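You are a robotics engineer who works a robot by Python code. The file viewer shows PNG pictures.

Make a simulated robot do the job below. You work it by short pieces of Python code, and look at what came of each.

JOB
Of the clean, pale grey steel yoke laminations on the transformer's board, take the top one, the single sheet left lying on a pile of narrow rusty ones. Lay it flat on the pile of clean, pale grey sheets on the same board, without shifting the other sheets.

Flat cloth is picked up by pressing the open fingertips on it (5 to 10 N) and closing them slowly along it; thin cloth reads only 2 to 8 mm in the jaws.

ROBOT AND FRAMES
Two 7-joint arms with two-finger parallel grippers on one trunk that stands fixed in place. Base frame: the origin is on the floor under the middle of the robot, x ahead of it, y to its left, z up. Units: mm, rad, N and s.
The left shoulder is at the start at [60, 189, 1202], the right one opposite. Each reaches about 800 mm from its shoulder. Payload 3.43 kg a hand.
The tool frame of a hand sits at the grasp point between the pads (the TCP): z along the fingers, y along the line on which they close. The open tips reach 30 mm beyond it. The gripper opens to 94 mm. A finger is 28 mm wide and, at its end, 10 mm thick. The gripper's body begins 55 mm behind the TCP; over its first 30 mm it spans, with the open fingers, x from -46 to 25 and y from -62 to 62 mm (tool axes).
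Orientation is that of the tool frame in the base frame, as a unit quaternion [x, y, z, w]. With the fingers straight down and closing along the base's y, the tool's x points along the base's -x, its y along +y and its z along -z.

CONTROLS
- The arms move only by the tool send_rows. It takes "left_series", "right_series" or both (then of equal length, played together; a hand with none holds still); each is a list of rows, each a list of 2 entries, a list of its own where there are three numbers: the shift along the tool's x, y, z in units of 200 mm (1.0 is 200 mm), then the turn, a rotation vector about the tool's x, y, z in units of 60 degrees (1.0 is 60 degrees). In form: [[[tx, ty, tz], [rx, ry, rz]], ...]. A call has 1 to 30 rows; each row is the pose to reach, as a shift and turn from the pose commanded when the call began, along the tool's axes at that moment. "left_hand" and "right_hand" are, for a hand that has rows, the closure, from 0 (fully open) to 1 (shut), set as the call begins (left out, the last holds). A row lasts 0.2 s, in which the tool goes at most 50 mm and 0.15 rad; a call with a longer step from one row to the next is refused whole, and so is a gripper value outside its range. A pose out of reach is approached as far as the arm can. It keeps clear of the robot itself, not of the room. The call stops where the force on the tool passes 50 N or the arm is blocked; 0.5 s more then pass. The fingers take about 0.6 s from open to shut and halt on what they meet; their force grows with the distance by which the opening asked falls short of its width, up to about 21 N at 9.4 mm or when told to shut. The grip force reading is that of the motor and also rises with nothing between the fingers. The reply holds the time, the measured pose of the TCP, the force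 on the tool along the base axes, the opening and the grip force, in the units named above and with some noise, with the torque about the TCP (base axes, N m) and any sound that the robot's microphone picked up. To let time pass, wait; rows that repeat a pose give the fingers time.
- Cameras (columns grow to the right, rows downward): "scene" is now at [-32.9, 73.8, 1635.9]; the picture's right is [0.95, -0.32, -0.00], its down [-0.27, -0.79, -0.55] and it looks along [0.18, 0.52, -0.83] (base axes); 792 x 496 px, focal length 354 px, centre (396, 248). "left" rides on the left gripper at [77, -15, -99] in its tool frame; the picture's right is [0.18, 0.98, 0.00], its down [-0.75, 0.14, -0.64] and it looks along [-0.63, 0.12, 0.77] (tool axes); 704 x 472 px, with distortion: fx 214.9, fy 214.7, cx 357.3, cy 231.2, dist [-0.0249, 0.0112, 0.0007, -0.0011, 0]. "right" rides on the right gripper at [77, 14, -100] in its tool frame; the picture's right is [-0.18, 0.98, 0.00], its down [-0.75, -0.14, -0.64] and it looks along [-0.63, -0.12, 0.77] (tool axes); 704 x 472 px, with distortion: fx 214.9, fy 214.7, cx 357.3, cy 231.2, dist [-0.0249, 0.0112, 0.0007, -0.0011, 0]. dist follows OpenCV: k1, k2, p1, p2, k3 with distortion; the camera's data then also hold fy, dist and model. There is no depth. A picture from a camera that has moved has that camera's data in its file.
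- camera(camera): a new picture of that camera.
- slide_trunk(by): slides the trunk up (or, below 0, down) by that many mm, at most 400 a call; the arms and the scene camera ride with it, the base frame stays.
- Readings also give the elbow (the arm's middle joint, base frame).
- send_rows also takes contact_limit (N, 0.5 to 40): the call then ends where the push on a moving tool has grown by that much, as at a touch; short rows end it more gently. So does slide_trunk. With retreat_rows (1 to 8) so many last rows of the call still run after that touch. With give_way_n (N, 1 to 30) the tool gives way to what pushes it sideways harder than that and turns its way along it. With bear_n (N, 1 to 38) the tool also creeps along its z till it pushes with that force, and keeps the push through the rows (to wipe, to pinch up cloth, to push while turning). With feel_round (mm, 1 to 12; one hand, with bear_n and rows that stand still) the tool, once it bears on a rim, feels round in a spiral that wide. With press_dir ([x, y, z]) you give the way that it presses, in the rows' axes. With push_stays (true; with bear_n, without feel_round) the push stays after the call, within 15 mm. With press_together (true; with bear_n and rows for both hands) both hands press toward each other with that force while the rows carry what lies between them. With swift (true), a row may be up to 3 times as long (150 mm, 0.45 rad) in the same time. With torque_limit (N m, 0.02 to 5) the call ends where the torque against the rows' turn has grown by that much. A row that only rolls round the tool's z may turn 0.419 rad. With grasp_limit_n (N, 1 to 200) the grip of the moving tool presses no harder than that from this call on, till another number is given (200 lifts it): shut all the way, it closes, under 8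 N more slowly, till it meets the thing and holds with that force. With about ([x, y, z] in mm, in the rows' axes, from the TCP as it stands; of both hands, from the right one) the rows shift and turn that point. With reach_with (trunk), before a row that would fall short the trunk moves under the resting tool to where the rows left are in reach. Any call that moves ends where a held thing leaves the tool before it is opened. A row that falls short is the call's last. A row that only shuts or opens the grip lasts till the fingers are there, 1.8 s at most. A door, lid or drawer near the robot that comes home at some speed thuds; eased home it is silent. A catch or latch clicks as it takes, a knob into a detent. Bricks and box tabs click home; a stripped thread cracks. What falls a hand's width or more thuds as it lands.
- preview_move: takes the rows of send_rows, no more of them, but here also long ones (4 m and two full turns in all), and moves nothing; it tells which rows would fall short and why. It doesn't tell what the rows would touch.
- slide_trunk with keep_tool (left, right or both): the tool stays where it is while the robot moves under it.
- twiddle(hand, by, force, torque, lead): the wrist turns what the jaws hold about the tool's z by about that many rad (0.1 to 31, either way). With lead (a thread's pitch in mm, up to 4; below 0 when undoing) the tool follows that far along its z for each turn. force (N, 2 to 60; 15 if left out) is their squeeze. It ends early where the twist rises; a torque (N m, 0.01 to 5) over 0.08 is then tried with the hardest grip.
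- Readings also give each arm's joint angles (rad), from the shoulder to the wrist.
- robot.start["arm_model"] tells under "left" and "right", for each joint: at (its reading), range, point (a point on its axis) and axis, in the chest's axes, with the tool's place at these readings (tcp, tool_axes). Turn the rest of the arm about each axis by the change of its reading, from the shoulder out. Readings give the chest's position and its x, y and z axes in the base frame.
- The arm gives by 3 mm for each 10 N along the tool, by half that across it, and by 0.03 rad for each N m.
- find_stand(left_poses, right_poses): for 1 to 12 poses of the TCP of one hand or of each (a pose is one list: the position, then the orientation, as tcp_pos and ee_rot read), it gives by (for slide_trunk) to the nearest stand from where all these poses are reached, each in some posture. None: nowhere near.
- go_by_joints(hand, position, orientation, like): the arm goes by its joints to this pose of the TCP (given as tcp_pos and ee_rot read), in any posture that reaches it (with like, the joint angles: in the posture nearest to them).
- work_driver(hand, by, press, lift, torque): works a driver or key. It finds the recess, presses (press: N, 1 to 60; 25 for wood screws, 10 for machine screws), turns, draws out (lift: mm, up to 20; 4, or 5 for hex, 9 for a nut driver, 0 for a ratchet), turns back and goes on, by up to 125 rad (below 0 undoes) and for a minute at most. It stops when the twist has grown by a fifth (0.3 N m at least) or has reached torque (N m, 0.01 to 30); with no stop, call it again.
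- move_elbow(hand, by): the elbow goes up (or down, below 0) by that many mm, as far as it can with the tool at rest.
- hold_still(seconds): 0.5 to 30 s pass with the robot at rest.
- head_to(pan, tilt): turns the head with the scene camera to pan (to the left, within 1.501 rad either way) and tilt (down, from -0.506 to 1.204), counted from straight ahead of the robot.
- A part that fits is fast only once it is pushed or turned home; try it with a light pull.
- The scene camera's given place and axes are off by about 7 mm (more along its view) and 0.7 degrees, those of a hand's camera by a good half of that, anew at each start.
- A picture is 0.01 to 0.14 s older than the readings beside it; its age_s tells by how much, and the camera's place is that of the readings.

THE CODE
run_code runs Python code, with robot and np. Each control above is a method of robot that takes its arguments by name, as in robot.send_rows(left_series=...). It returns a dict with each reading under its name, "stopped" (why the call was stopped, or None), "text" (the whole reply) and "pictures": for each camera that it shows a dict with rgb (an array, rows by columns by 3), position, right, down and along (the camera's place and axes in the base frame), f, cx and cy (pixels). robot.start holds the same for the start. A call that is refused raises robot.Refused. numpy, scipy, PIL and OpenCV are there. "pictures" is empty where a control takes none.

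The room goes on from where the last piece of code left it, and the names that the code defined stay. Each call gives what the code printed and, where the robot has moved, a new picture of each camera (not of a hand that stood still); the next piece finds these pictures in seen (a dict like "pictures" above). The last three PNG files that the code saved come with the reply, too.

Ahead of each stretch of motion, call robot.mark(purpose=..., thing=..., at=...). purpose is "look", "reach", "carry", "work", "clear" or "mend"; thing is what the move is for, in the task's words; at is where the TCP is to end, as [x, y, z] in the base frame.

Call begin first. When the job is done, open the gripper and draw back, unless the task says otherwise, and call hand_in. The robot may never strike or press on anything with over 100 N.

Request:
begin()

```text
The code runs in /workdir/runs/start0.
time_s: 0.0
left_tcp_pos: [316.1, 422.1, 977.2]
left_ee_rot: [0.0, 1.0, -0.001, 0.0]
left_ft_force: [0.1, 0.7, 0.6]
left_ft_torque: [-0.01, 0.0, 0.01]
left_width: 93.8
left_finger_force: 0.1
left_joint angles: [0.738, 0.44, 0.426, 1.895, 0.0, 0.379, -0.738]
left_elbow: [217.9, 331.5, 1422.1]
right_tcp_pos: [406.3, 81.1, 943.5]
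right_ee_rot: [0.0, 1.0, -0.001, 0.0]
right_ft_force: [0.7, -0.2, -0.4]
right_ft_torque: [0.0, 0.01, 0.01]
right_width: 94.1
right_finger_force: 0.0
right_joint angles: [-0.663, 0.737, 0.363, 1.484, 0.0, 0.557, 0.663]
right_elbow: [266.2, -24.3, 1361.0]
trunk travel left (down, up): [-774.0, 216.0]
chest position: [1.9, 3.3, 1202.0]
chest axes: [[1.0, 0.0002, -0.0017], [-0.0002, 1.0, -0.0016], [0.0017, 0.0016, 1.0]]
head pan, tilt: [1.241, 0.981]
at 0 s; pictures: scene, right, left
```

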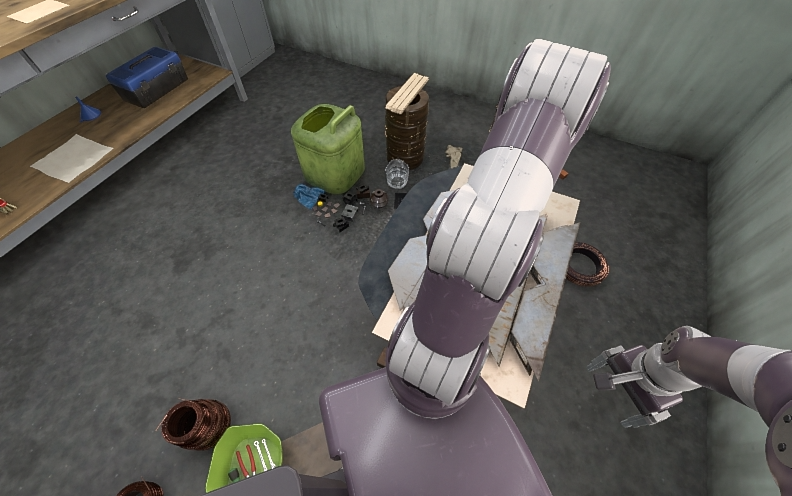

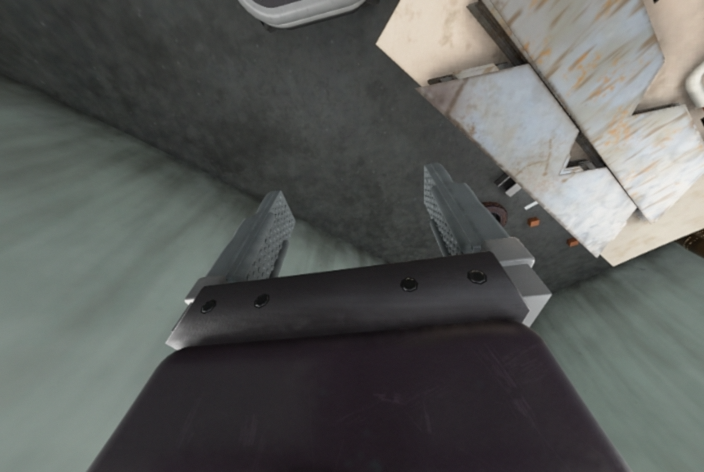

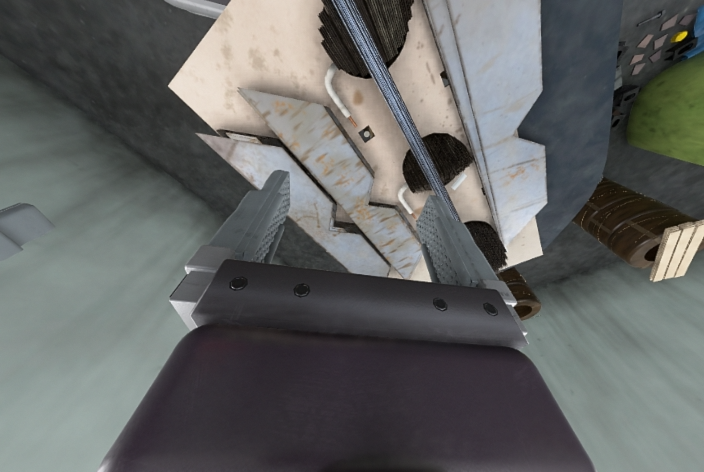

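```python
from PIL import Image
import cv2, json
S=robot.start
print(S.keys())
for k,p in S['pictures'].items():
    print(k,{a:b for a,b in p.items() if a!='rgb'})
    Image.fromarray(p['rgb']).save(f's0_{k}.png')
def up(rgb,box,s,name):
    im=Image.fromarray(rgb).crop(box); im=im.resize((int(im.width*s),int(im.height*s)),Image.LANCZOS); im.save(name)
up(S['pictures']['left']['rgb'],(150,0,600,300),3,'a.png')
up(S['pictures']['right']['rgb'],(360,0,704,290),3.5,'b.png')
up(S['pictures']['scene']['rgb'],(340,140,640,430),3.5,'c.png')
print(S['arm_model'])
```

```text
dict_keys(['stopped', 'text', 'time_s', 'left_tcp_pos', 'left_ee_rot', 'left_ft_force', 'left_ft_torque', 'left_width', 'left_finger_force', 'left_joint angles', 'left_elbow', 'right_tcp_pos', 'right_ee_rot', 'right_ft_force', 'right_ft_torque', 'right_width', 'right_finger_force', 'right_joint angles', 'right_elbow', 'trunk travel left (down, up)', 'chest position', 'chest axes', 'head pan, tilt', 'pictures', 'arm_model'])
scene {'position': array([ -32.9,   73.8, 1635.9]), 'right': array([ 0.9462, -0.3236, -0.0011]), 'down': array([-0.2699, -0.7874, -0.5542]), 'along': array([ 0.1784,  0.5247, -0.8324]), 'f': 353.8, 'cx': 396.0, 'cy': 248.0, 'age_s': 0.029}
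right {'position': array([ 328.8,   95.3, 1043.6]), 'right': array([ 1.842e-01,  9.829e-01, -4.000e-04]), 'down': array([ 0.7538, -0.1411,  0.6418]), 'along': array([ 0.6307, -0.1185, -0.7669]), 'f': 214.9, 'cx': 357.3, 'cy': 231.2, 'fy': 214.7, 'dist': array([-0.0249,  0.0112,  0.0007, -0.0011,  0.    ]), 'model': 'radial', 'age_s': 0.027}
left {'position': array([ 238.2,  407.1, 1075.8]), 'right': array([-0.1848,  0.9827, -0.0012]), 'down': array([0.7536, 0.1426, 0.6417]), 'along': array([ 0.6308,  0.1177, -0.7669]), 'f': 214.9, 'cx': 357.3, 'cy': 231.2, 'fy': 214.7, 'dist': array([-0.0249,  0.0112,  0.0007, -0.0011,  0.    ]), 'model': 'radial', 'age_s': 0.036}
{'left': {'at': [0.7388, 0.43947, 0.42638, 1.89613, -0.00017, 0.37874, -0.73845], 'range': [[-2.25147, 2.25147], [-0.31416, 2.70526], [-0.45379, 1.65806], [0.03491, 2.56563], [-2.86234, 2.86234], [-2.00713, 0.95993], [-3.00197, 3.00197]], 'point': [[58.1, 187.1, -99.2], [58.0, 186.9, 0.8], [107.6, 232.2, 144.6], [213.5, 328.6, 221.4], [261.2, 372.1, 154.0], [311.9, 418.2, -16.7], [312.0, 418.4, -86.7]], 'axis': [[-0.0017, -0.0016, 1.0], [-0.6734, 0.7392, 0.0], [-0.6734, 0.7392, 0.0], [-0.6734, 0.7392, 0.0], [-0.2756, -0.2511, 0.9279], [-0.6734, 0.7393, 0.0001], [-0.0024, -0.0022, 1.0]], 'slides': [False, False, False, False, False, False, False], 'tcp': [312.3, 418.7, -221.7], 'tool_axes': [[-1.0, -0.0002, -0.0024], [-0.0003, 1.0, 0.0022], [0.0024, 0.0022, -1.0]]}, 'right': {'at': [-0.66305, 0.73653, 0.3639, 1.48336, 0.00017, 0.55676, 0.66253], 'range': [[-2.25147, 2.25147], [-0.31416, 2.70526], [-0.45379, 1.65806], [0.03491, 2.56563], [-2.86234, 2.86234], [-2.00713, 0.95993], [-3.00197, 3.00197]], 'point': [[58.1, -190.6, -99.8], [58.0, -190.7, 0.2], [141.8, -125.3, 118.0], [265.7, -28.5, 159.4], [325.1, 17.8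, 104.5], [402.1, 78.0, -51.3], [402.2, 78.2, -121.3]], 'axis': [[0.0017, 0.0016, -1.0], [-0.6155, 0.7881, 0.0002], [-0.6155, 0.7881, 0.0002], [-0.6155, 0.7881, 0.0002], [0.4186, 0.3271, -0.8472], [-0.6154, 0.7882, 0.0003], [0.0025, 0.0023, -1.0]], 'slides': [False, False, False, False, False, False, False], 'tcp': [402.6, 78.5, -256.3], 'tool_axes': [[-1.0, -0.0003, -0.0025], [-0.0003, 1.0, 0.0023], [0.0025, 0.0023, -1.0]]}}
at 0 s; pictures: a.png, b.png, c.png
```

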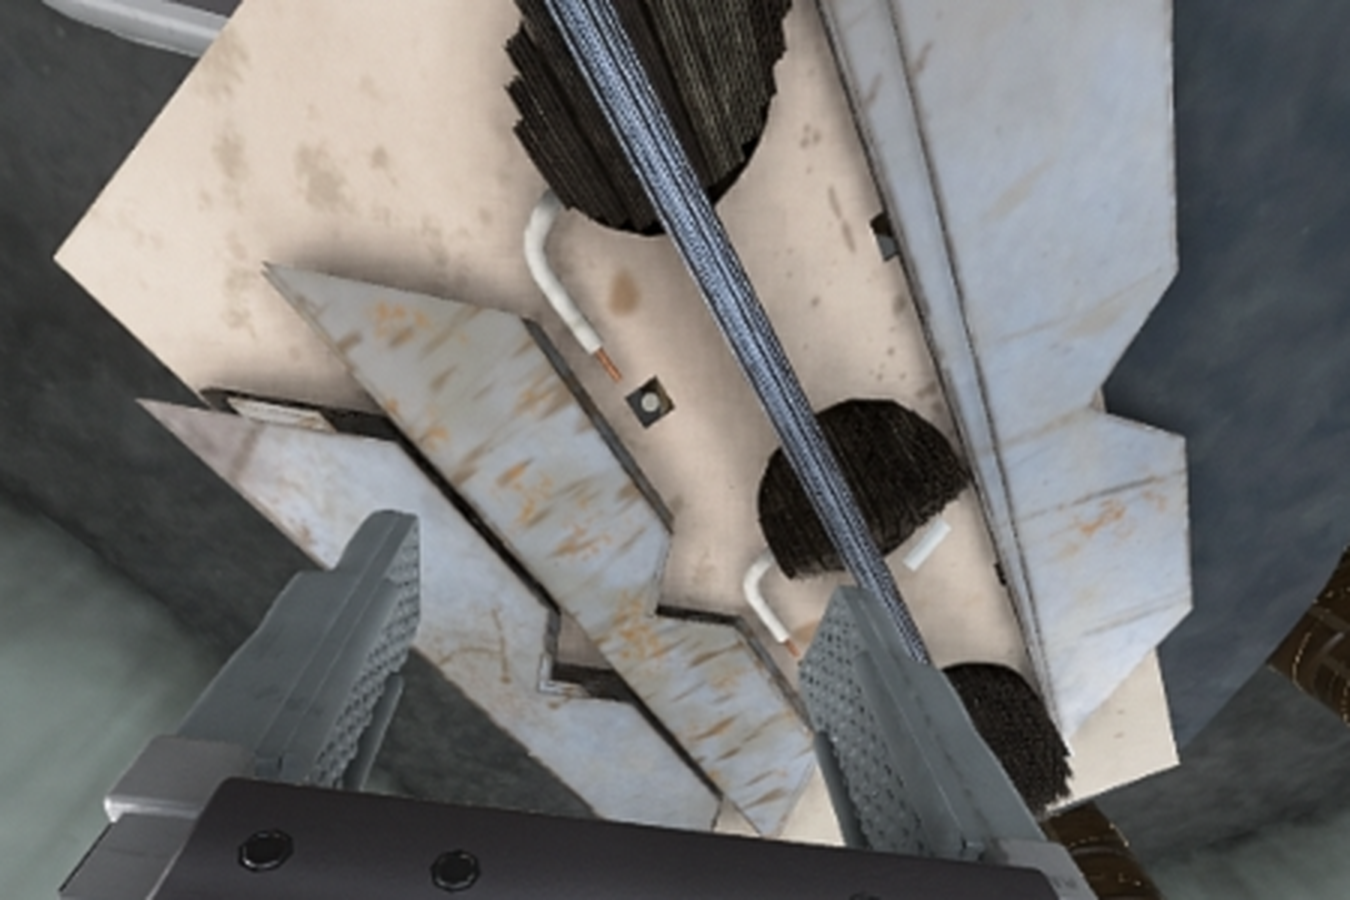

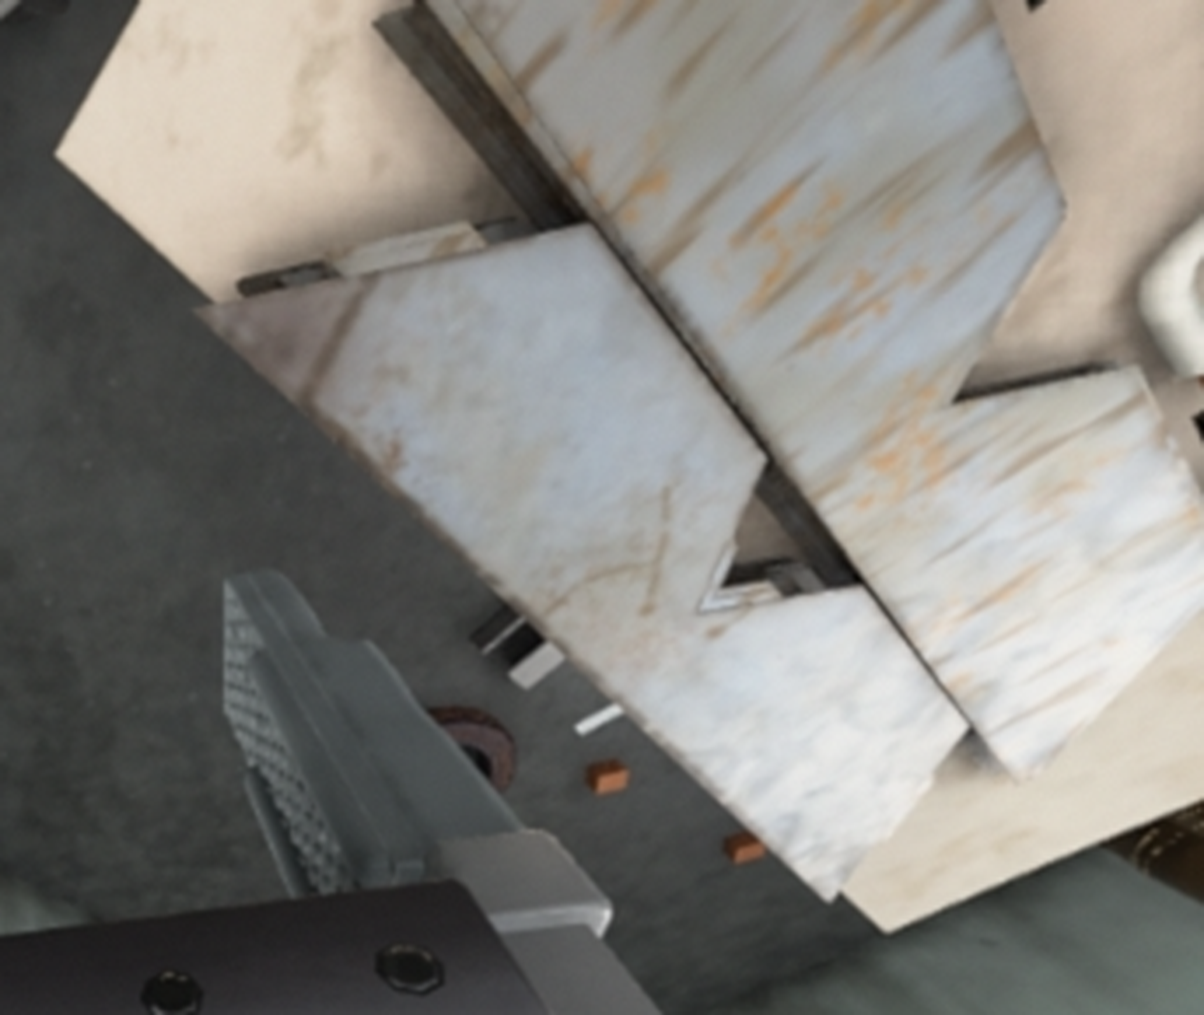

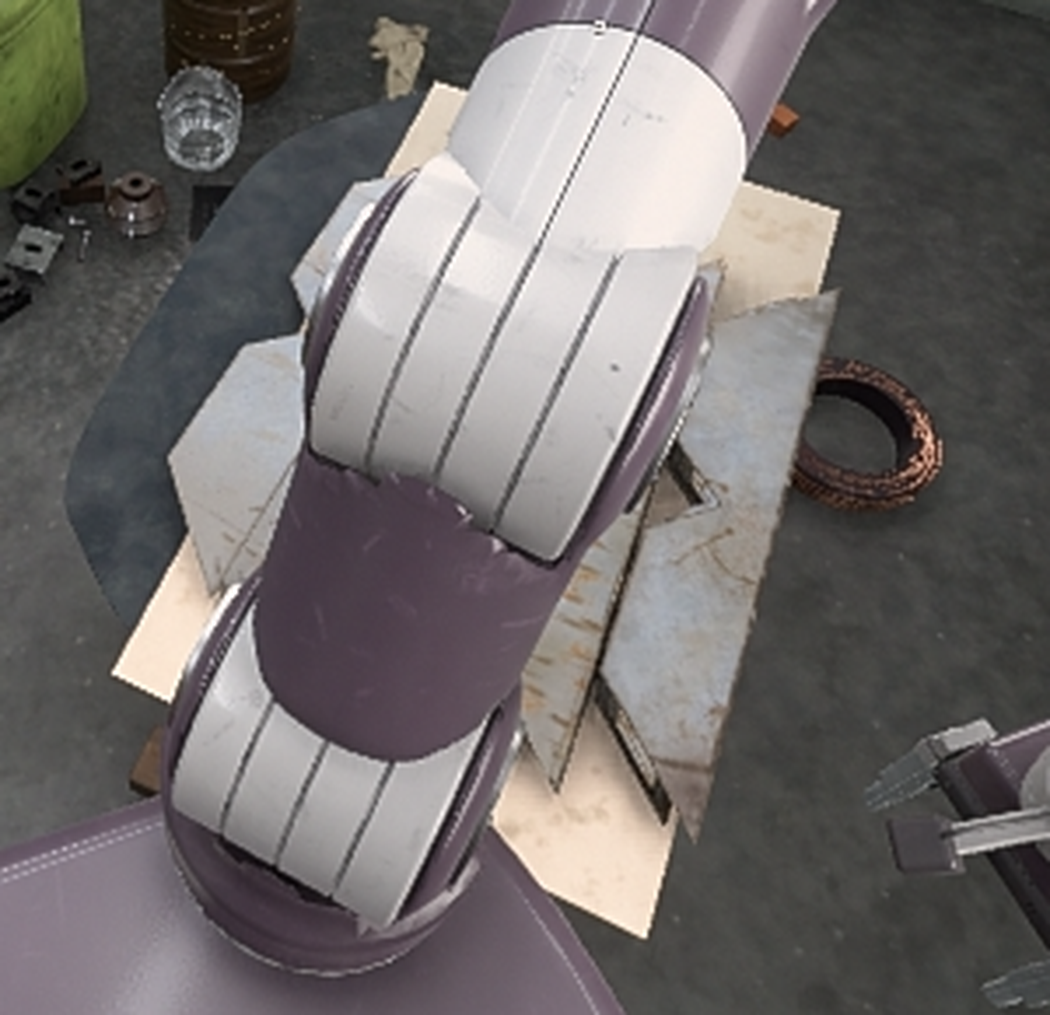

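```python
from scipy.spatial.transform import Rotation as Rot
def ray(p,uv):
    u,v=uv
    if 'dist' in p:
        K=np.array([[p['f'],0,p['cx']],[0,p['fy'],p['cy']],[0,0,1]])
        xy=cv2.undistortPointsIter(np.array([[[u,v]]],float),K,np.array(p['dist']),None,None,(cv2.TERM_CRITERIA_COUNT|cv2.TERM_CRITERIA_EPS,100,1e-9))[0,0]
    else:
        xy=[(u-p['cx'])/p['f'],(v-p['cy'])/p['f']]
    d=p['right']*xy[0]+p['down']*xy[1]+p['along']
    return np.array(p['position']),d/np.linalg.norm(d)
def proj(p,X):
    X=np.atleast_2d(X)-p['position']
    c=np.stack([X@p['right'],X@p['down'],X@p['along']],1)
    if 'dist' in p:
        K=np.array([[p['f'],0,p['cx']],[0,p['fy'],p['cy']],[0,0,1]])
        return cv2.projectPoints(c,np.zeros(3),np.zeros(3),K,np.array(p['dist']))[0][:,0]
    return np.stack([p['cx']+p['f']*c[:,0]/c[:,2],p['cy']+p['f']*c[:,1]/c[:,2]],1)
def tri(obs):
    A=np.zeros((3,3));b=np.zeros(3)
    rs=[ray(p,uv) for p,uv in obs]
    for o,d in rs:
        M=np.eye(3)-np.outer(d,d);A+=M;b+=M@o
    X=np.linalg.solve(A,b)
    return X,[round(float(np.linalg.norm(np.cross(X-o,d))),1) for o,d in rs]
def onz(p,uv,z):
    o,d=ray(p,uv);return o+d*(z-o[2])/d[2]
np.set_printoptions(precision=3,suppress=True)
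P0=S['pictures'];sc,ri,le=P0['scene'],P0['right'],P0['left']
s_=lambda x,y:(sc,(340+x/3.5-.5,140+y/3.5-.5))
r_=lambda x,y:(ri,(360+x/3.5-.5,y/3.5-.5))
l_=lambda x,y:(le,(150+x/3-.5,y/3-.5))
F={'boardA':[s_(647,938),r_(56,153),l_(54,258)],
'boardB':[s_(840,212),r_(888,933)],
'boardC':[s_(435,83),l_(1178,764)],
'T1':[s_(695,843),r_(194,310),l_(136,399)],
'T2':[s_(838,289),r_(832,902)],
'sh1':[s_(603,672),r_(590,224),l_(395,441)],
'notch':[s_(720,505),r_(697,612),l_(538,690)],
'rustT1':[s_(557,793),l_(264,265)],
'rustT2':[s_(722,260),r_(1022,780),l_(768,835)],
'rustnotch':[r_(953,404),l_(657,613)],
'rustn1':[r_(1065,208),l_(669,532)],
'pileN1':[s_(243,345),l_(1178,270)],
'pileN2':[s_(291,277),l_(1185,438)],
'pileS2':[s_(354,184),l_(1192,607)],
}
for k,o in F.items(): print(k,*tri(o))
```

```text
boardA [325.338 120.893 673.044] [2.4, 3.0, 5.3]
boardB [846.107 650.711 692.504] [0.5, 0.5]
boardC [540.813 953.286 690.975] [0.7, 0.7]
T1 [379.432 164.114 705.289] [2.9, 2.1, 4.9]
T2 [761.256 552.074 722.44 ] [1.4, 1.4]
sh1 [378.054 301.491 707.294] [3.4, 2.3, 3.7]
notch [543.064 398.63  709.626] [3.6, 0.8, 3.2]
rustT1 [310.698 231.504 678.203] [2.1, 2.1]
rustT2 [692.88  629.994 700.813] [0.4, 2.7, 2.9]
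rustnotch [469.854 473.675 699.484] [1.0, 1.0]
rustn1 [408.126 467.52  701.361] [1.7, 1.7]
pileN1 [225.814 701.22  677.039] [0.5, 0.5]
pileN2 [298.746 762.348 681.011] [1.8, 1.8]
pileS2 [398.834 844.645 692.22 ] [0.4, 0.4]
at 0 s; pictures: none, as the robot has not moved
```

```python
def avg(cam,n=6):
    ps=[robot.camera(camera=cam)['pictures'][cam] for i in range(n)]
    p=dict(ps[-1]);p['rgb']=np.mean([q['rgb'] for q in ps],0).round().astype(np.uint8)
    for k in ['position','right','down','along']: p[k]=np.mean([q[k] for q in ps],0)
    return p
A0={c:avg(c) for c in ['scene','left','right']}
U=np.array([1,1,0])/2**.5;V=np.array([-1,1,0])/2**.5;Z=np.array([0,0,1.])
def ortho(p,z,u0=250,u1=1150,v0=-250,v1=450,s=1.4,grid=True):
    # image: columns = -v (left is +v), rows = -u (up is +u)
    W=int((v1-v0)*s);H=int((u1-u0)*s)
    vv,uu=np.meshgrid(v1-np.arange(W)/s,u1-np.arange(H)/s)
    X=uu.reshape(-1,1)*U+vv.reshape(-1,1)*V+z*Z-p['position']
    c=np.stack([X@p['right'],X@p['down'],X@p['along']],1)
    x=c[:,0]/c[:,2];y=c[:,1]/c[:,2]
    if 'dist' in p:
        k1,k2,p1,p2,k3=p['dist'];r=x*x+y*y;f=1+k1*r+k2*r*r
        x,y=x*f+2*p1*x*y+p2*(r+2*x*x),y*f+p1*(r+2*y*y)+2*p2*x*y
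    mx=p['cx']+p['f']*x;my=p['cy']+p.get('fy',p['f'])*y
    mx[c[:,2]<1]=-99
    im=cv2.remap(p['rgb'],mx.reshape(H,W).astype('f4'),my.reshape(H,W).astype('f4'),cv2.INTER_CUBIC)
    if grid:
        g=100 if grid is True else grid
        for u in range(int(np.ceil(u0/g)*g),int(u1),g):
            for v in range(int(np.ceil(v0/g)*g),int(v1),g):
                cv2.drawMarker(im,(int((v1-v)*s),int((u1-u)*s)),(255,0,0),cv2.MARKER_CROSS,7,1)
            cv2.putText(im,str(u),(2,int((u1-u)*s)),0,.45,(255,255,0),1)
        for v in range(int(np.ceil(v0/g)*g),int(v1),g): cv2.putText(im,str(v),(int((v1-v)*s)-10,14),0,.45,(255,255,0),1)
    return im
for c in A0: Image.fromarray(ortho(A0[c],703)).save(f'o_{c}.png')
```

```text
at 0 s; pictures: o_scene.png, o_left.png, o_right.png
```

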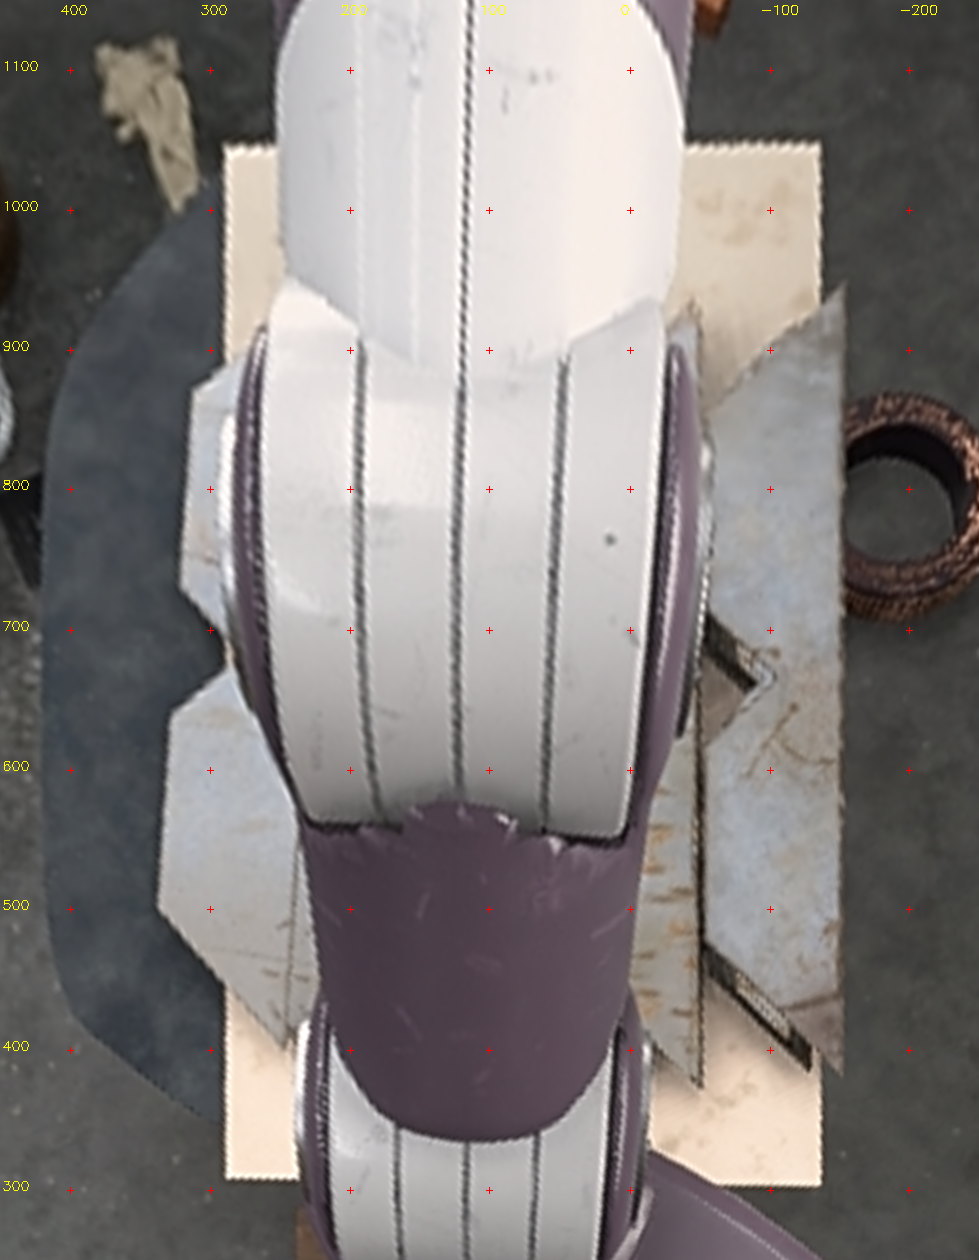

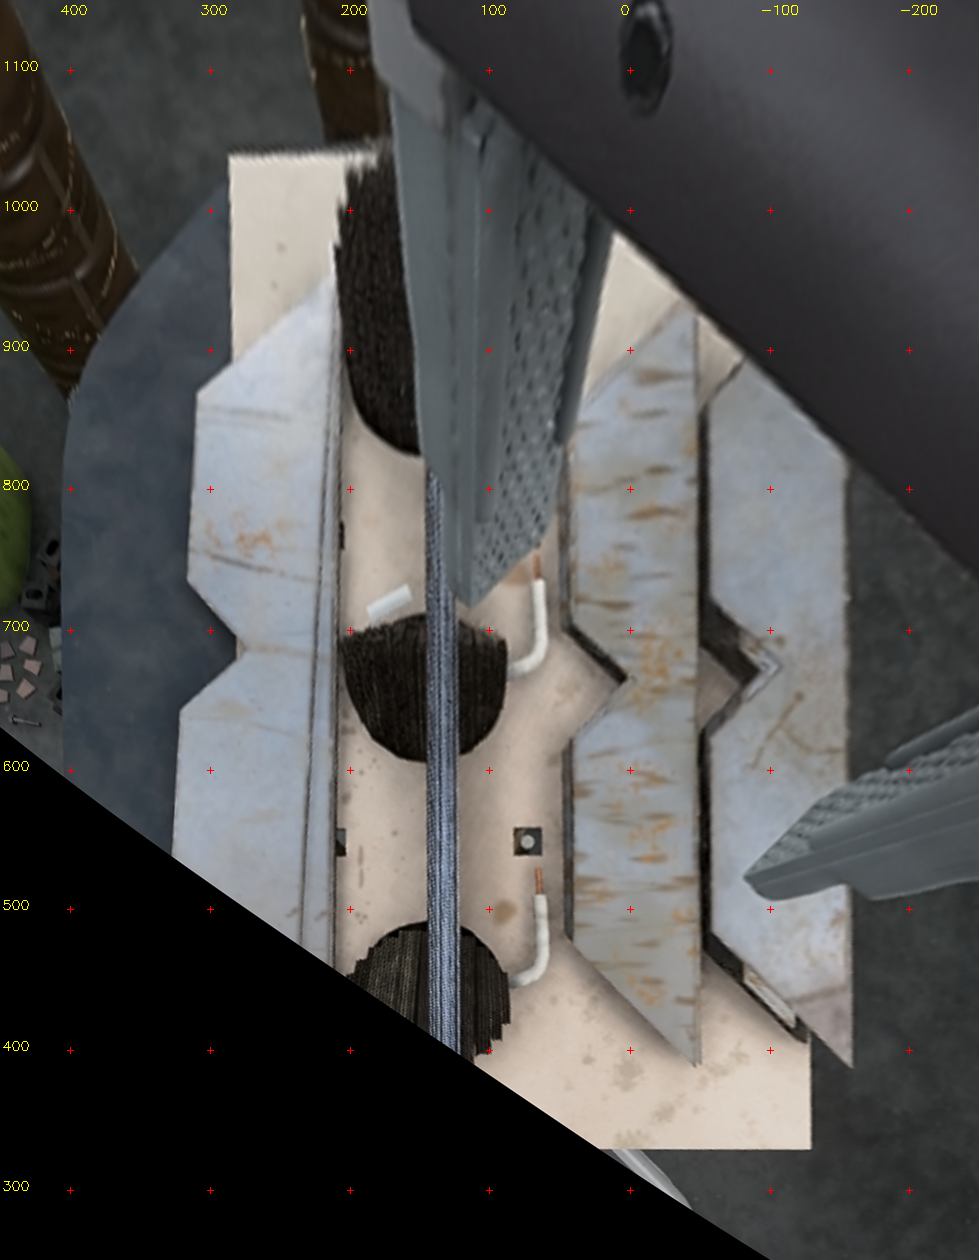

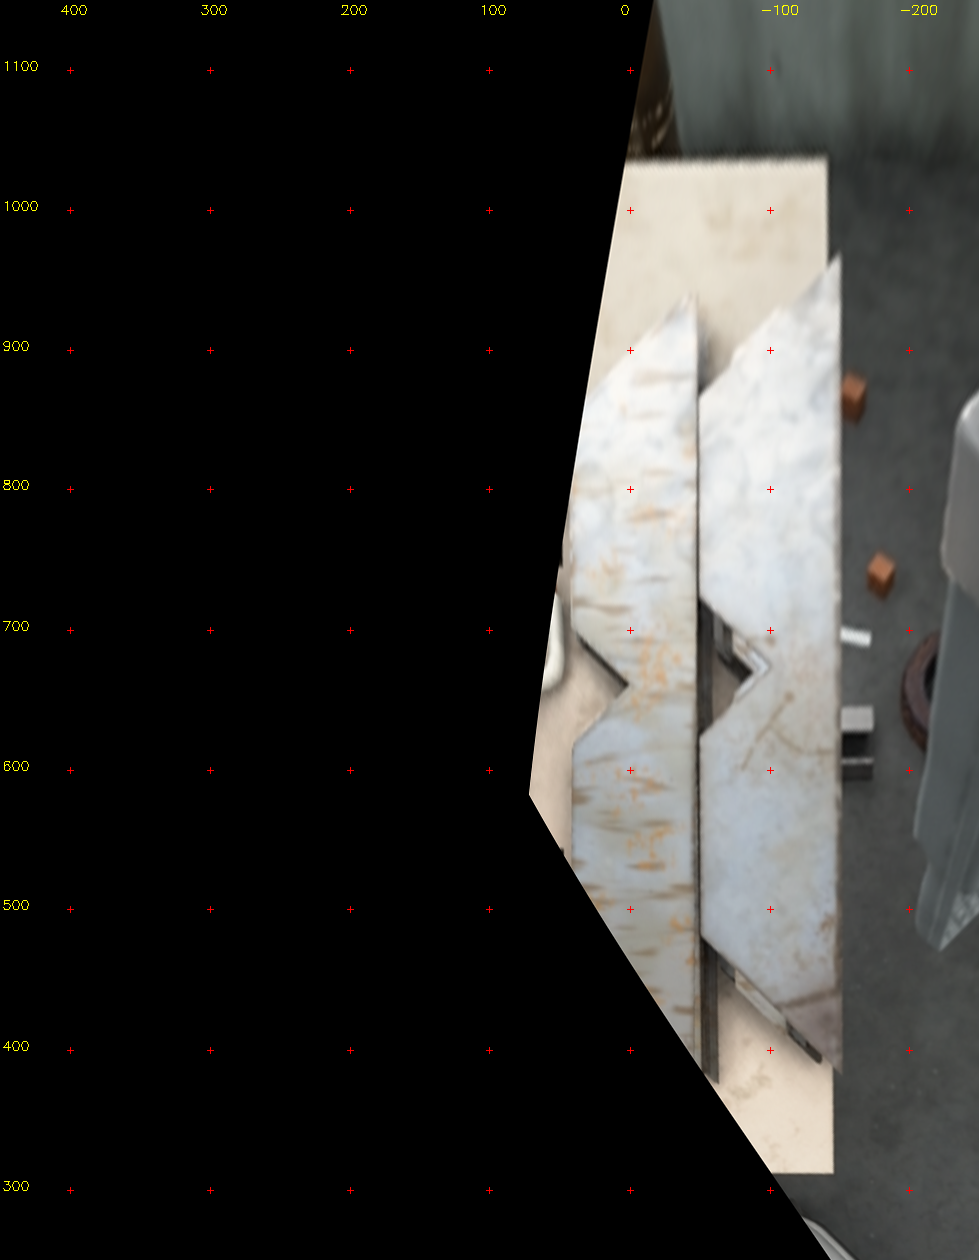

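```python
def plane_view(p,O,ex,ey,xr,yr,s,g=10):
    W=int((xr[1]-xr[0])*s);H=int((yr[1]-yr[0])*s)
    a,b=np.meshgrid(xr[0]+np.arange(W)/s,yr[0]+np.arange(H)/s)
    X=O+a.reshape(-1,1)*ex+b.reshape(-1,1)*ey
    m=proj(p,X).astype('f4')
    im=cv2.remap(p['rgb'],m[:,0].reshape(H,W),m[:,1].reshape(H,W),cv2.INTER_CUBIC)
    for x in np.arange(np.ceil(xr[0]/g)*g,xr[1],g):
        for y in np.arange(np.ceil(yr[0]/g)*g,yr[1],g):
            cv2.drawMarker(im,(int((x-xr[0])*s),int((y-yr[0])*s)),(255,0,0),cv2.MARKER_CROSS,5,1)
        cv2.putText(im,str(int(x)),(int((x-xr[0])*s)-8,12),0,.4,(255,255,0),1)
    for y in np.arange(np.ceil(yr[0]/g)*g,yr[1],g): cv2.putText(im,str(int(y)),(1,int((y-yr[0])*s)+4),0,.4,(255,255,0),1)
    return im
ims=[]
for h in ['left','right']:
    R=Rot.from_quat(S[h+'_ee_rot']).as_matrix();t=np.array(S[h+'_tcp_pos'])
    for sg in (-1,1):
        ims.append(plane_view(A0[h],t+R[:,1]*47*sg,R[:,0],R[:,2],(-30,30),(-55,45),6))
Image.fromarray(np.hstack(ims)).save('a.png')
ims=[ortho(A0[c],709,590,750,-170,-20,3.5,grid=20) for c in ['scene','left','right']]
ims2=[ortho(A0[c],709,360,520,-170,-20,3.5,grid=20) for c in ['scene','left','right']]
Image.fromarray(np.vstack([np.hstack(ims),np.hstack(ims2)])).save('b.png')
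up(A0['scene']['rgb'],(570,310,730,450),6,'c.png')
```

```text
at 0 s; pictures: a.png, b.png, c.png
```

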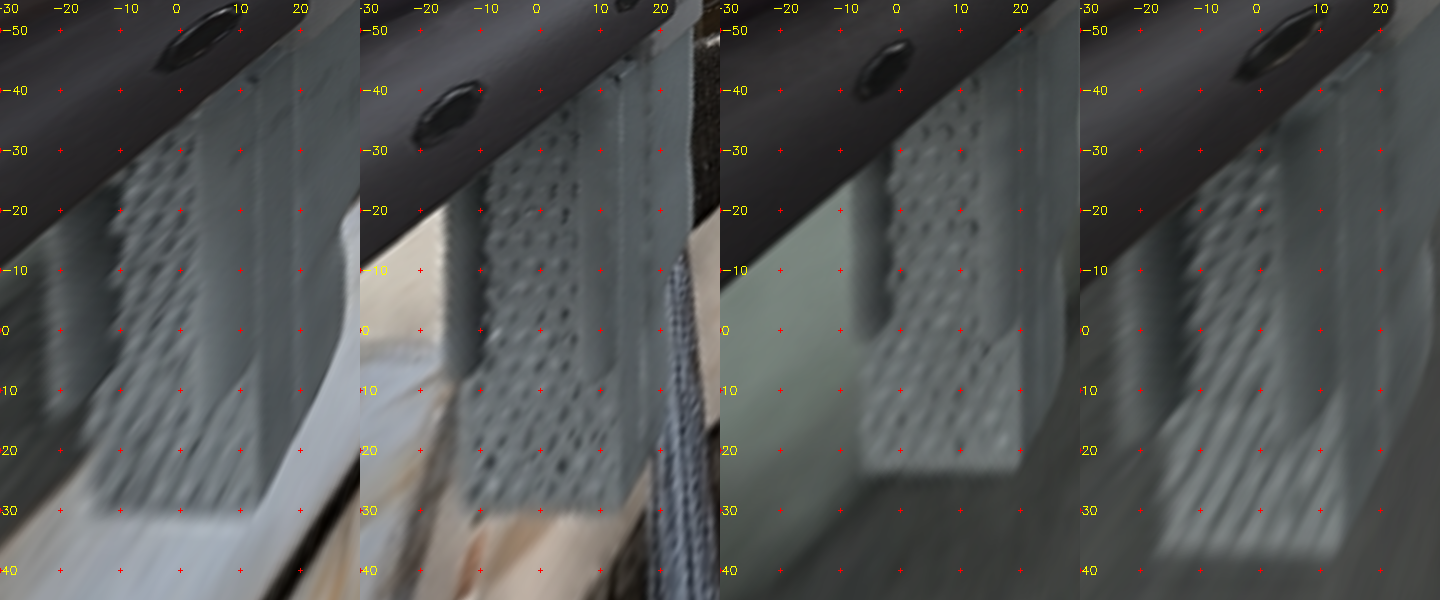

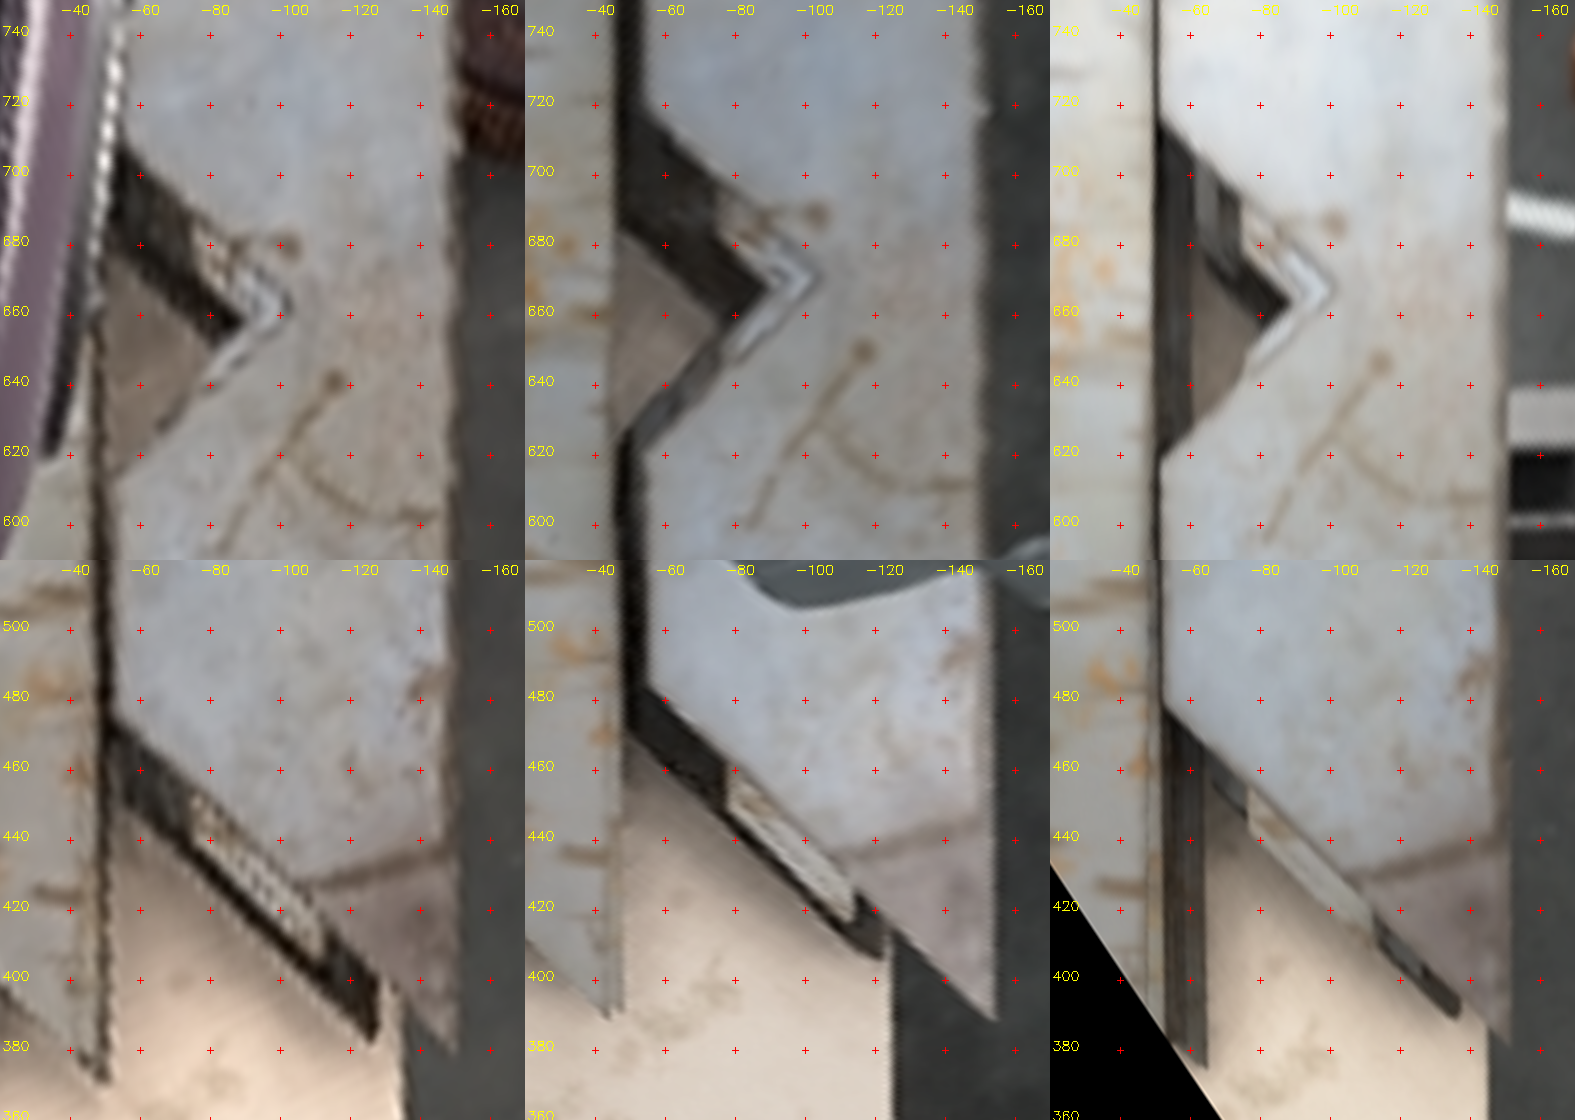

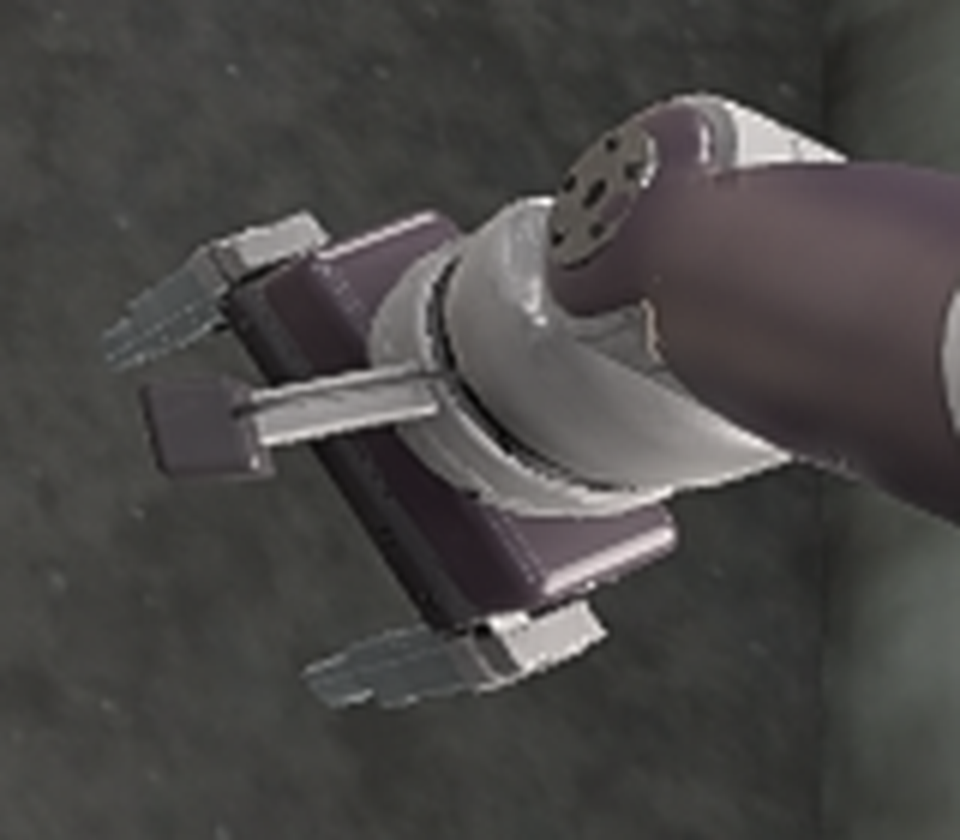

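```python
def W(u,v,z): return u*U+v*V+z*Z
def uvz(X): X=np.array(X); return np.array([X@U,X@V,X[2]])
Rdown=Rot.from_quat([0,1,0,0])
def Ry(deg): return Rot.from_euler('z',45+deg,degrees=True)*Rdown
pose=lambda X,R:list(map(float,X))+list(map(float,R.as_quat()))
r=robot.find_stand(left_poses=[pose(W(667,-115,730),Ry(0)),pose(W(667,-110,930),Ry(0)),pose(W(667,260,930),Ry(-4)),pose(W(667,260,710),Ry(-4))])
print(r['text'])
cmd={'p':np.array(S['left_tcp_pos']),'R':Rot.from_quat(S['left_ee_rot'])}
def rows_for(poses):
    Ri=cmd['R'].inv()
    return [[list(map(float,Ri.apply(p-cmd['p'])/200)),list(map(float,(Ri*R).as_rotvec()/(np.pi/3)))] for p,R in poses]
def line(p1,R1,n,ease=True):
    p0,R0=cmd['p'],cmd['R'];rv=(R0.inv()*R1).as_rotvec();out=[]
    for i in range(1,n+1):
        t=i/n
        if ease:t=t*t*(3-2*t)
        out.append((p0+(p1-p0)*t,R0*Rot.from_rotvec(rv*t)))
    return out
print(robot.preview_move(left_series=rows_for(line(W(667,-115,930),Ry(0),10)))['text'])
print(robot.preview_move(left_series=rows_for(line(W(667,-115,730),Ry(0),12)))['text'])
```

```text
by: None
every row is in reach
every row is in reach
at 0 s; pictures: scene
```

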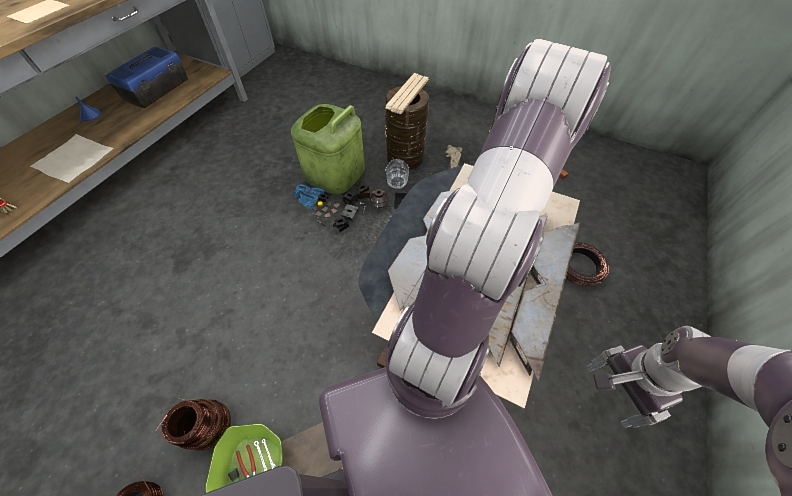

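```python
for a in [(667,-115,730,0),(667,-110,930,0),(667,260,930,-4),(667,260,710,-4),(667,260,730,-4),(667,100,900,-4)]:
    r=robot.find_stand(left_poses=[pose(W(*a[:3]),Ry(a[3]))])
    print(a,r['text'],'|',robot.preview_move(left_series=rows_for(line(W(*a[:3]),Ry(a[3]),12)))['text'])
AM=S['arm_model']['left']
def fk(q,chest=None):
    chest=np.array(S['chest position']) if chest is None else chest
    C=np.array(S['chest axes']).T
    R=np.eye(3);t=np.zeros(3);pts=[]
    for i in range(7):
        a=np.array(AM['axis'][i]);a=a/np.linalg.norm(a);p=np.array(AM['point'][i])
        pts.append(chest+C@(R@p+t))
        Ri=Rot.from_rotvec(a*(q[i]-AM['at'][i])).as_matrix()
        t=t+R@(p-Ri@p);R=R@Ri
    return chest+C@(R@np.array(AM['tcp'])+t),Rot.from_matrix(C@R@np.array(AM['tool_axes']).T),pts
from scipy.optimize import least_squares
def ik(p,R,q0=None,dz=0):
    q0=np.array(AM['at']) if q0 is None else np.array(q0)
    rg=np.array(AM['range']);ch=np.array(S['chest position'])+dz*Z
    def f(q):
        a,b,_=fk(q,ch);return np.r_[a-p,300*(b.inv()*R).as_rotvec(),0.3*(q-q0)]
    s=least_squares(f,q0,bounds=(rg[:,0],rg[:,1]));return s.x,np.linalg.norm(s.fun[:6])
for dz in (0,-60,-120):
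    for a in [(667,-115,730,0),(667,-110,930,0),(667,260,930,-4),(667,260,710,-4)]:
        print(dz,a,*ik(W(*a[:3]),Ry(a[3]),dz=dz))
```

```text
(667, -115, 730, 0) by: -200.0 | every row is in reach
(667, -110, 930, 0) by: 0.0 | every row is in reach
(667, 260, 930, -4) by: 0.0 | every row is in reach
(667, 260, 710, -4) by: -300.0 | every row is in reach
(667, 260, 730, -4) by: -200.0 | every row is in reach
(667, 100, 900, -4) by: -100.0 | every row is in reach
0 (667, -115, 730, 0) [ 0.385  2.024 -0.215  0.369 -0.     0.96   0.4  ] 1.4404660745034512
0 (667, -110, 930, 0) [ 0.394  1.133  0.104  1.061 -0.     0.844  0.391] 0.0014547530015390439
0 (667, 260, 930, -4) [ 1.115  1.079  0.137  1.131 -0.     0.794 -0.399] 0.0011104397176323413
0 (667, 260, 710, -4) [ 1.115  1.982 -0.15   0.445 -0.     0.864 -0.399] 0.012834296580164146
-60 (667, -115, 730, 0) [ 0.385  1.582  0.015  0.761 -0.     0.784  0.4  ] 0.0027300391722917747
-60 (667, -110, 930, 0) [ 0.394  1.012  0.09   1.104 -0.     0.936  0.391] 0.0013825697509451487
-60 (667, 260, 930, -4) [ 1.115  0.958  0.12   1.174 -0.     0.89  -0.399] 0.0010642296835907815
-60 (667, 260, 710, -4) [ 1.115  1.58   0.047  0.804 -0.     0.711 -0.399] 0.002273729759094423
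-120 (667, -115, 730, 0) [ 0.385  1.359  0.077  0.925 -0.     0.781  0.4  ] 0.0018511000445284183
-120 (667, -110, 930, 0) [ 0.394  1.018 -0.215  1.349 -0.     0.96   0.391] 11.05994037509808
-120 (667, 260, 930, -4) [ 1.115  0.997 -0.215  1.387 -0.     0.96  -0.399] 4.968209775352701
-120 (667, 260, 710, -4) [ 1.115  1.354  0.113  0.971 -0.     0.704 -0.399] 0.0014996390319082318
at 0 s; pictures: scene
```

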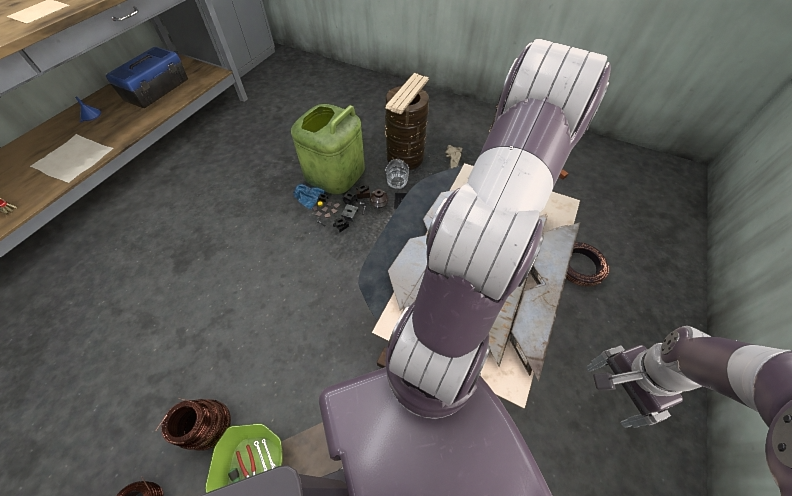

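```python
def show(r):
    R=Rot.from_quat(r['left_ee_rot'])
    print('stopped',r['stopped'],'| t',r['time_s'],'uvz',uvz(r['left_tcp_pos']),'rot(uvz deg)',np.degrees(uvz((R*Ry(0).inv()).as_rotvec())),'F',uvz(r['left_ft_force']),'T',uvz(r['left_ft_torque']),'w',r['left_width'],'g',r['left_finger_force'])
def go(poses,**kw):
    r=robot.send_rows(left_series=rows_for(poses),**kw)
    if r['stopped'] is None: cmd['p'],cmd['R']=poses[-1]
    else: cmd['p'],cmd['R']=np.array(r['left_tcp_pos']),Rot.from_quat(r['left_ee_rot'])
    show(r);return r
tgt=W(667,-115,900)
robot.mark(purpose='reach',thing='single pale grey sheet on the narrow rusty pile',at=list(map(float,W(667,-115,734))))
r=go(line(tgt,Ry(0),10),left_hand=0.0)
print(r['text'])
A1={c:avg(c) for c in ['scene','left','right']}
Image.fromarray(A1['right']['rgb']).save('a.png')
```

```text
stopped None | t 3.1 uvz [ 665.387 -114.268  901.7  ] rot(uvz deg) [ 0.168 -0.194 -0.078] F [ 0.283 -0.283 -0.2  ] T [-0.007  0.035  0.   ] w 93.8 g 0.1
time_s: 3.1
left_tcp_pos: [551.3, 389.7, 901.7]
left_ee_rot: [-0.382, 0.924, 0.002, 0.001]
left_ft_force: [0.4, 0.0, -0.2]
left_ft_torque: [-0.03, 0.02, 0.0]
left_width: 93.8
left_finger_force: 0.1
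left_joint angles: [0.387, 1.166, 0.15, 1.021, -0.005, 0.801, 0.401]
left_elbow: [344.0, 303.9, 1270.4]
right_tcp_pos: [406.0, 81.5, 943.7]
right_ee_rot: [0.0, 1.0, -0.002, -0.001]
right_ft_force: [0.5, -0.5, 0.3]
right_ft_torque: [-0.03, 0.0, 0.0]
right_width: 94.1
right_finger_force: 0.1
right_joint angles: [-0.665, 0.735, 0.365, 1.485, -0.002, 0.559, 0.667]
right_elbow: [265.5, -26.6, 1362.4]
left joints allow a turn about the tool's z of: [3.316, -2.618]
trunk travel left (down, up): [-774.0, 216.0]
chest position: [2.0, 1.0, 1201.1]
chest axes: [[1.0, 0.0, -0.0024], [0.0, 1.0, -0.0015], [0.0024, 0.0015, 1.0]]
head pan, tilt: [1.241, 0.981]
at 3 s; pictures: scene, left, a.png
```

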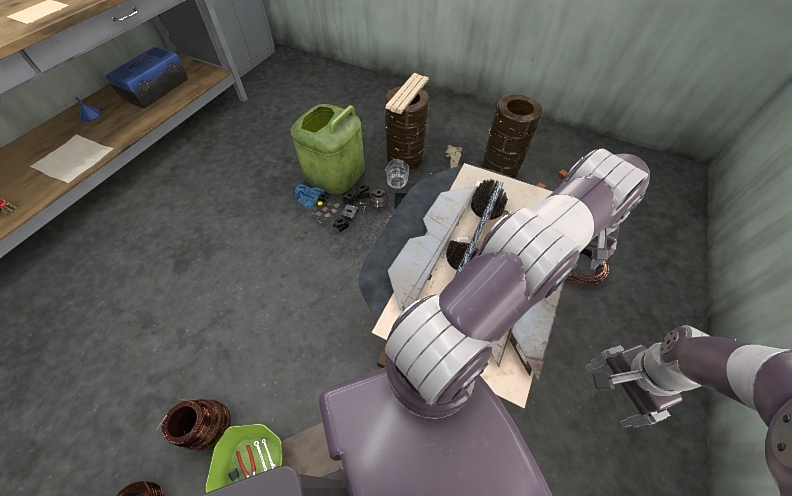

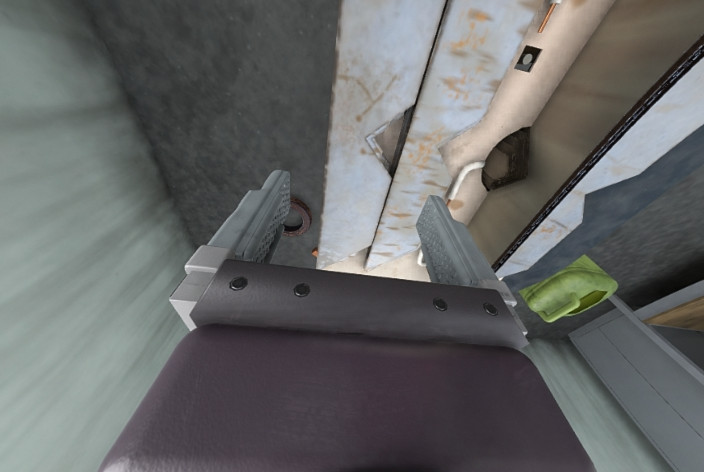

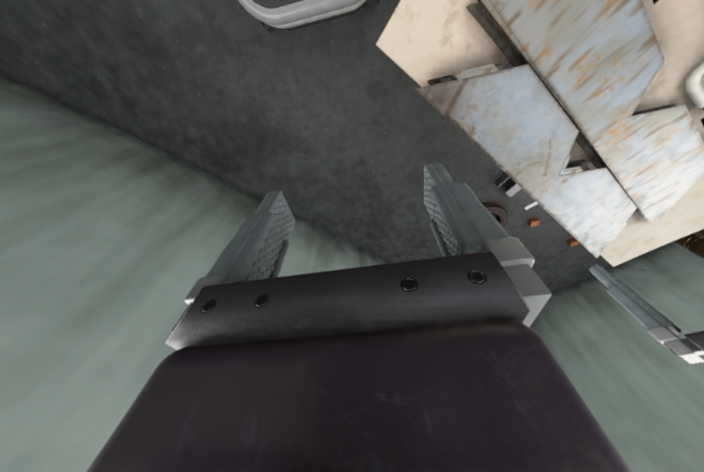

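```python
print(uvz(A0['left']['position']),uvz(A1['left']['position']),uvz(A1['scene']['position']))
up(A1['left']['rgb'],(300,0,704,300),3.5,'a.png')
Image.fromarray(np.hstack([ortho(A1['scene'],695,350,1080,60,360,1.8,grid=50),ortho(A0['left'],695,350,1080,60,360,1.8,grid=50),ortho(A1['left'],695,350,1080,60,360,1.8,grid=50)])).save('b.png')
ims=[ortho(p,709,590,750,-170,20,4,grid=20) for p in [A0['left'],A1['left']]]
Image.fromarray(np.hstack(ims)).save('c.png')
def onv(p,uv,v):
    o,d=ray(p,uv);return uvz(o+d*(v-o@V)/(d@V))
for uv in [(700,38),(600,147),(495,266)]: print(onv(A1['left'],uv,122))
```

```text
[ 456.296  119.43  1075.8  ] [ 588.242 -128.764 1000.9  ] [  29.698   74.529 1635.9  ]
[537.222 122.    782.706]
[613.988 122.    786.645]
[793.408 122.    789.138]
at 3 s; pictures: a.png, b.png, c.png
```

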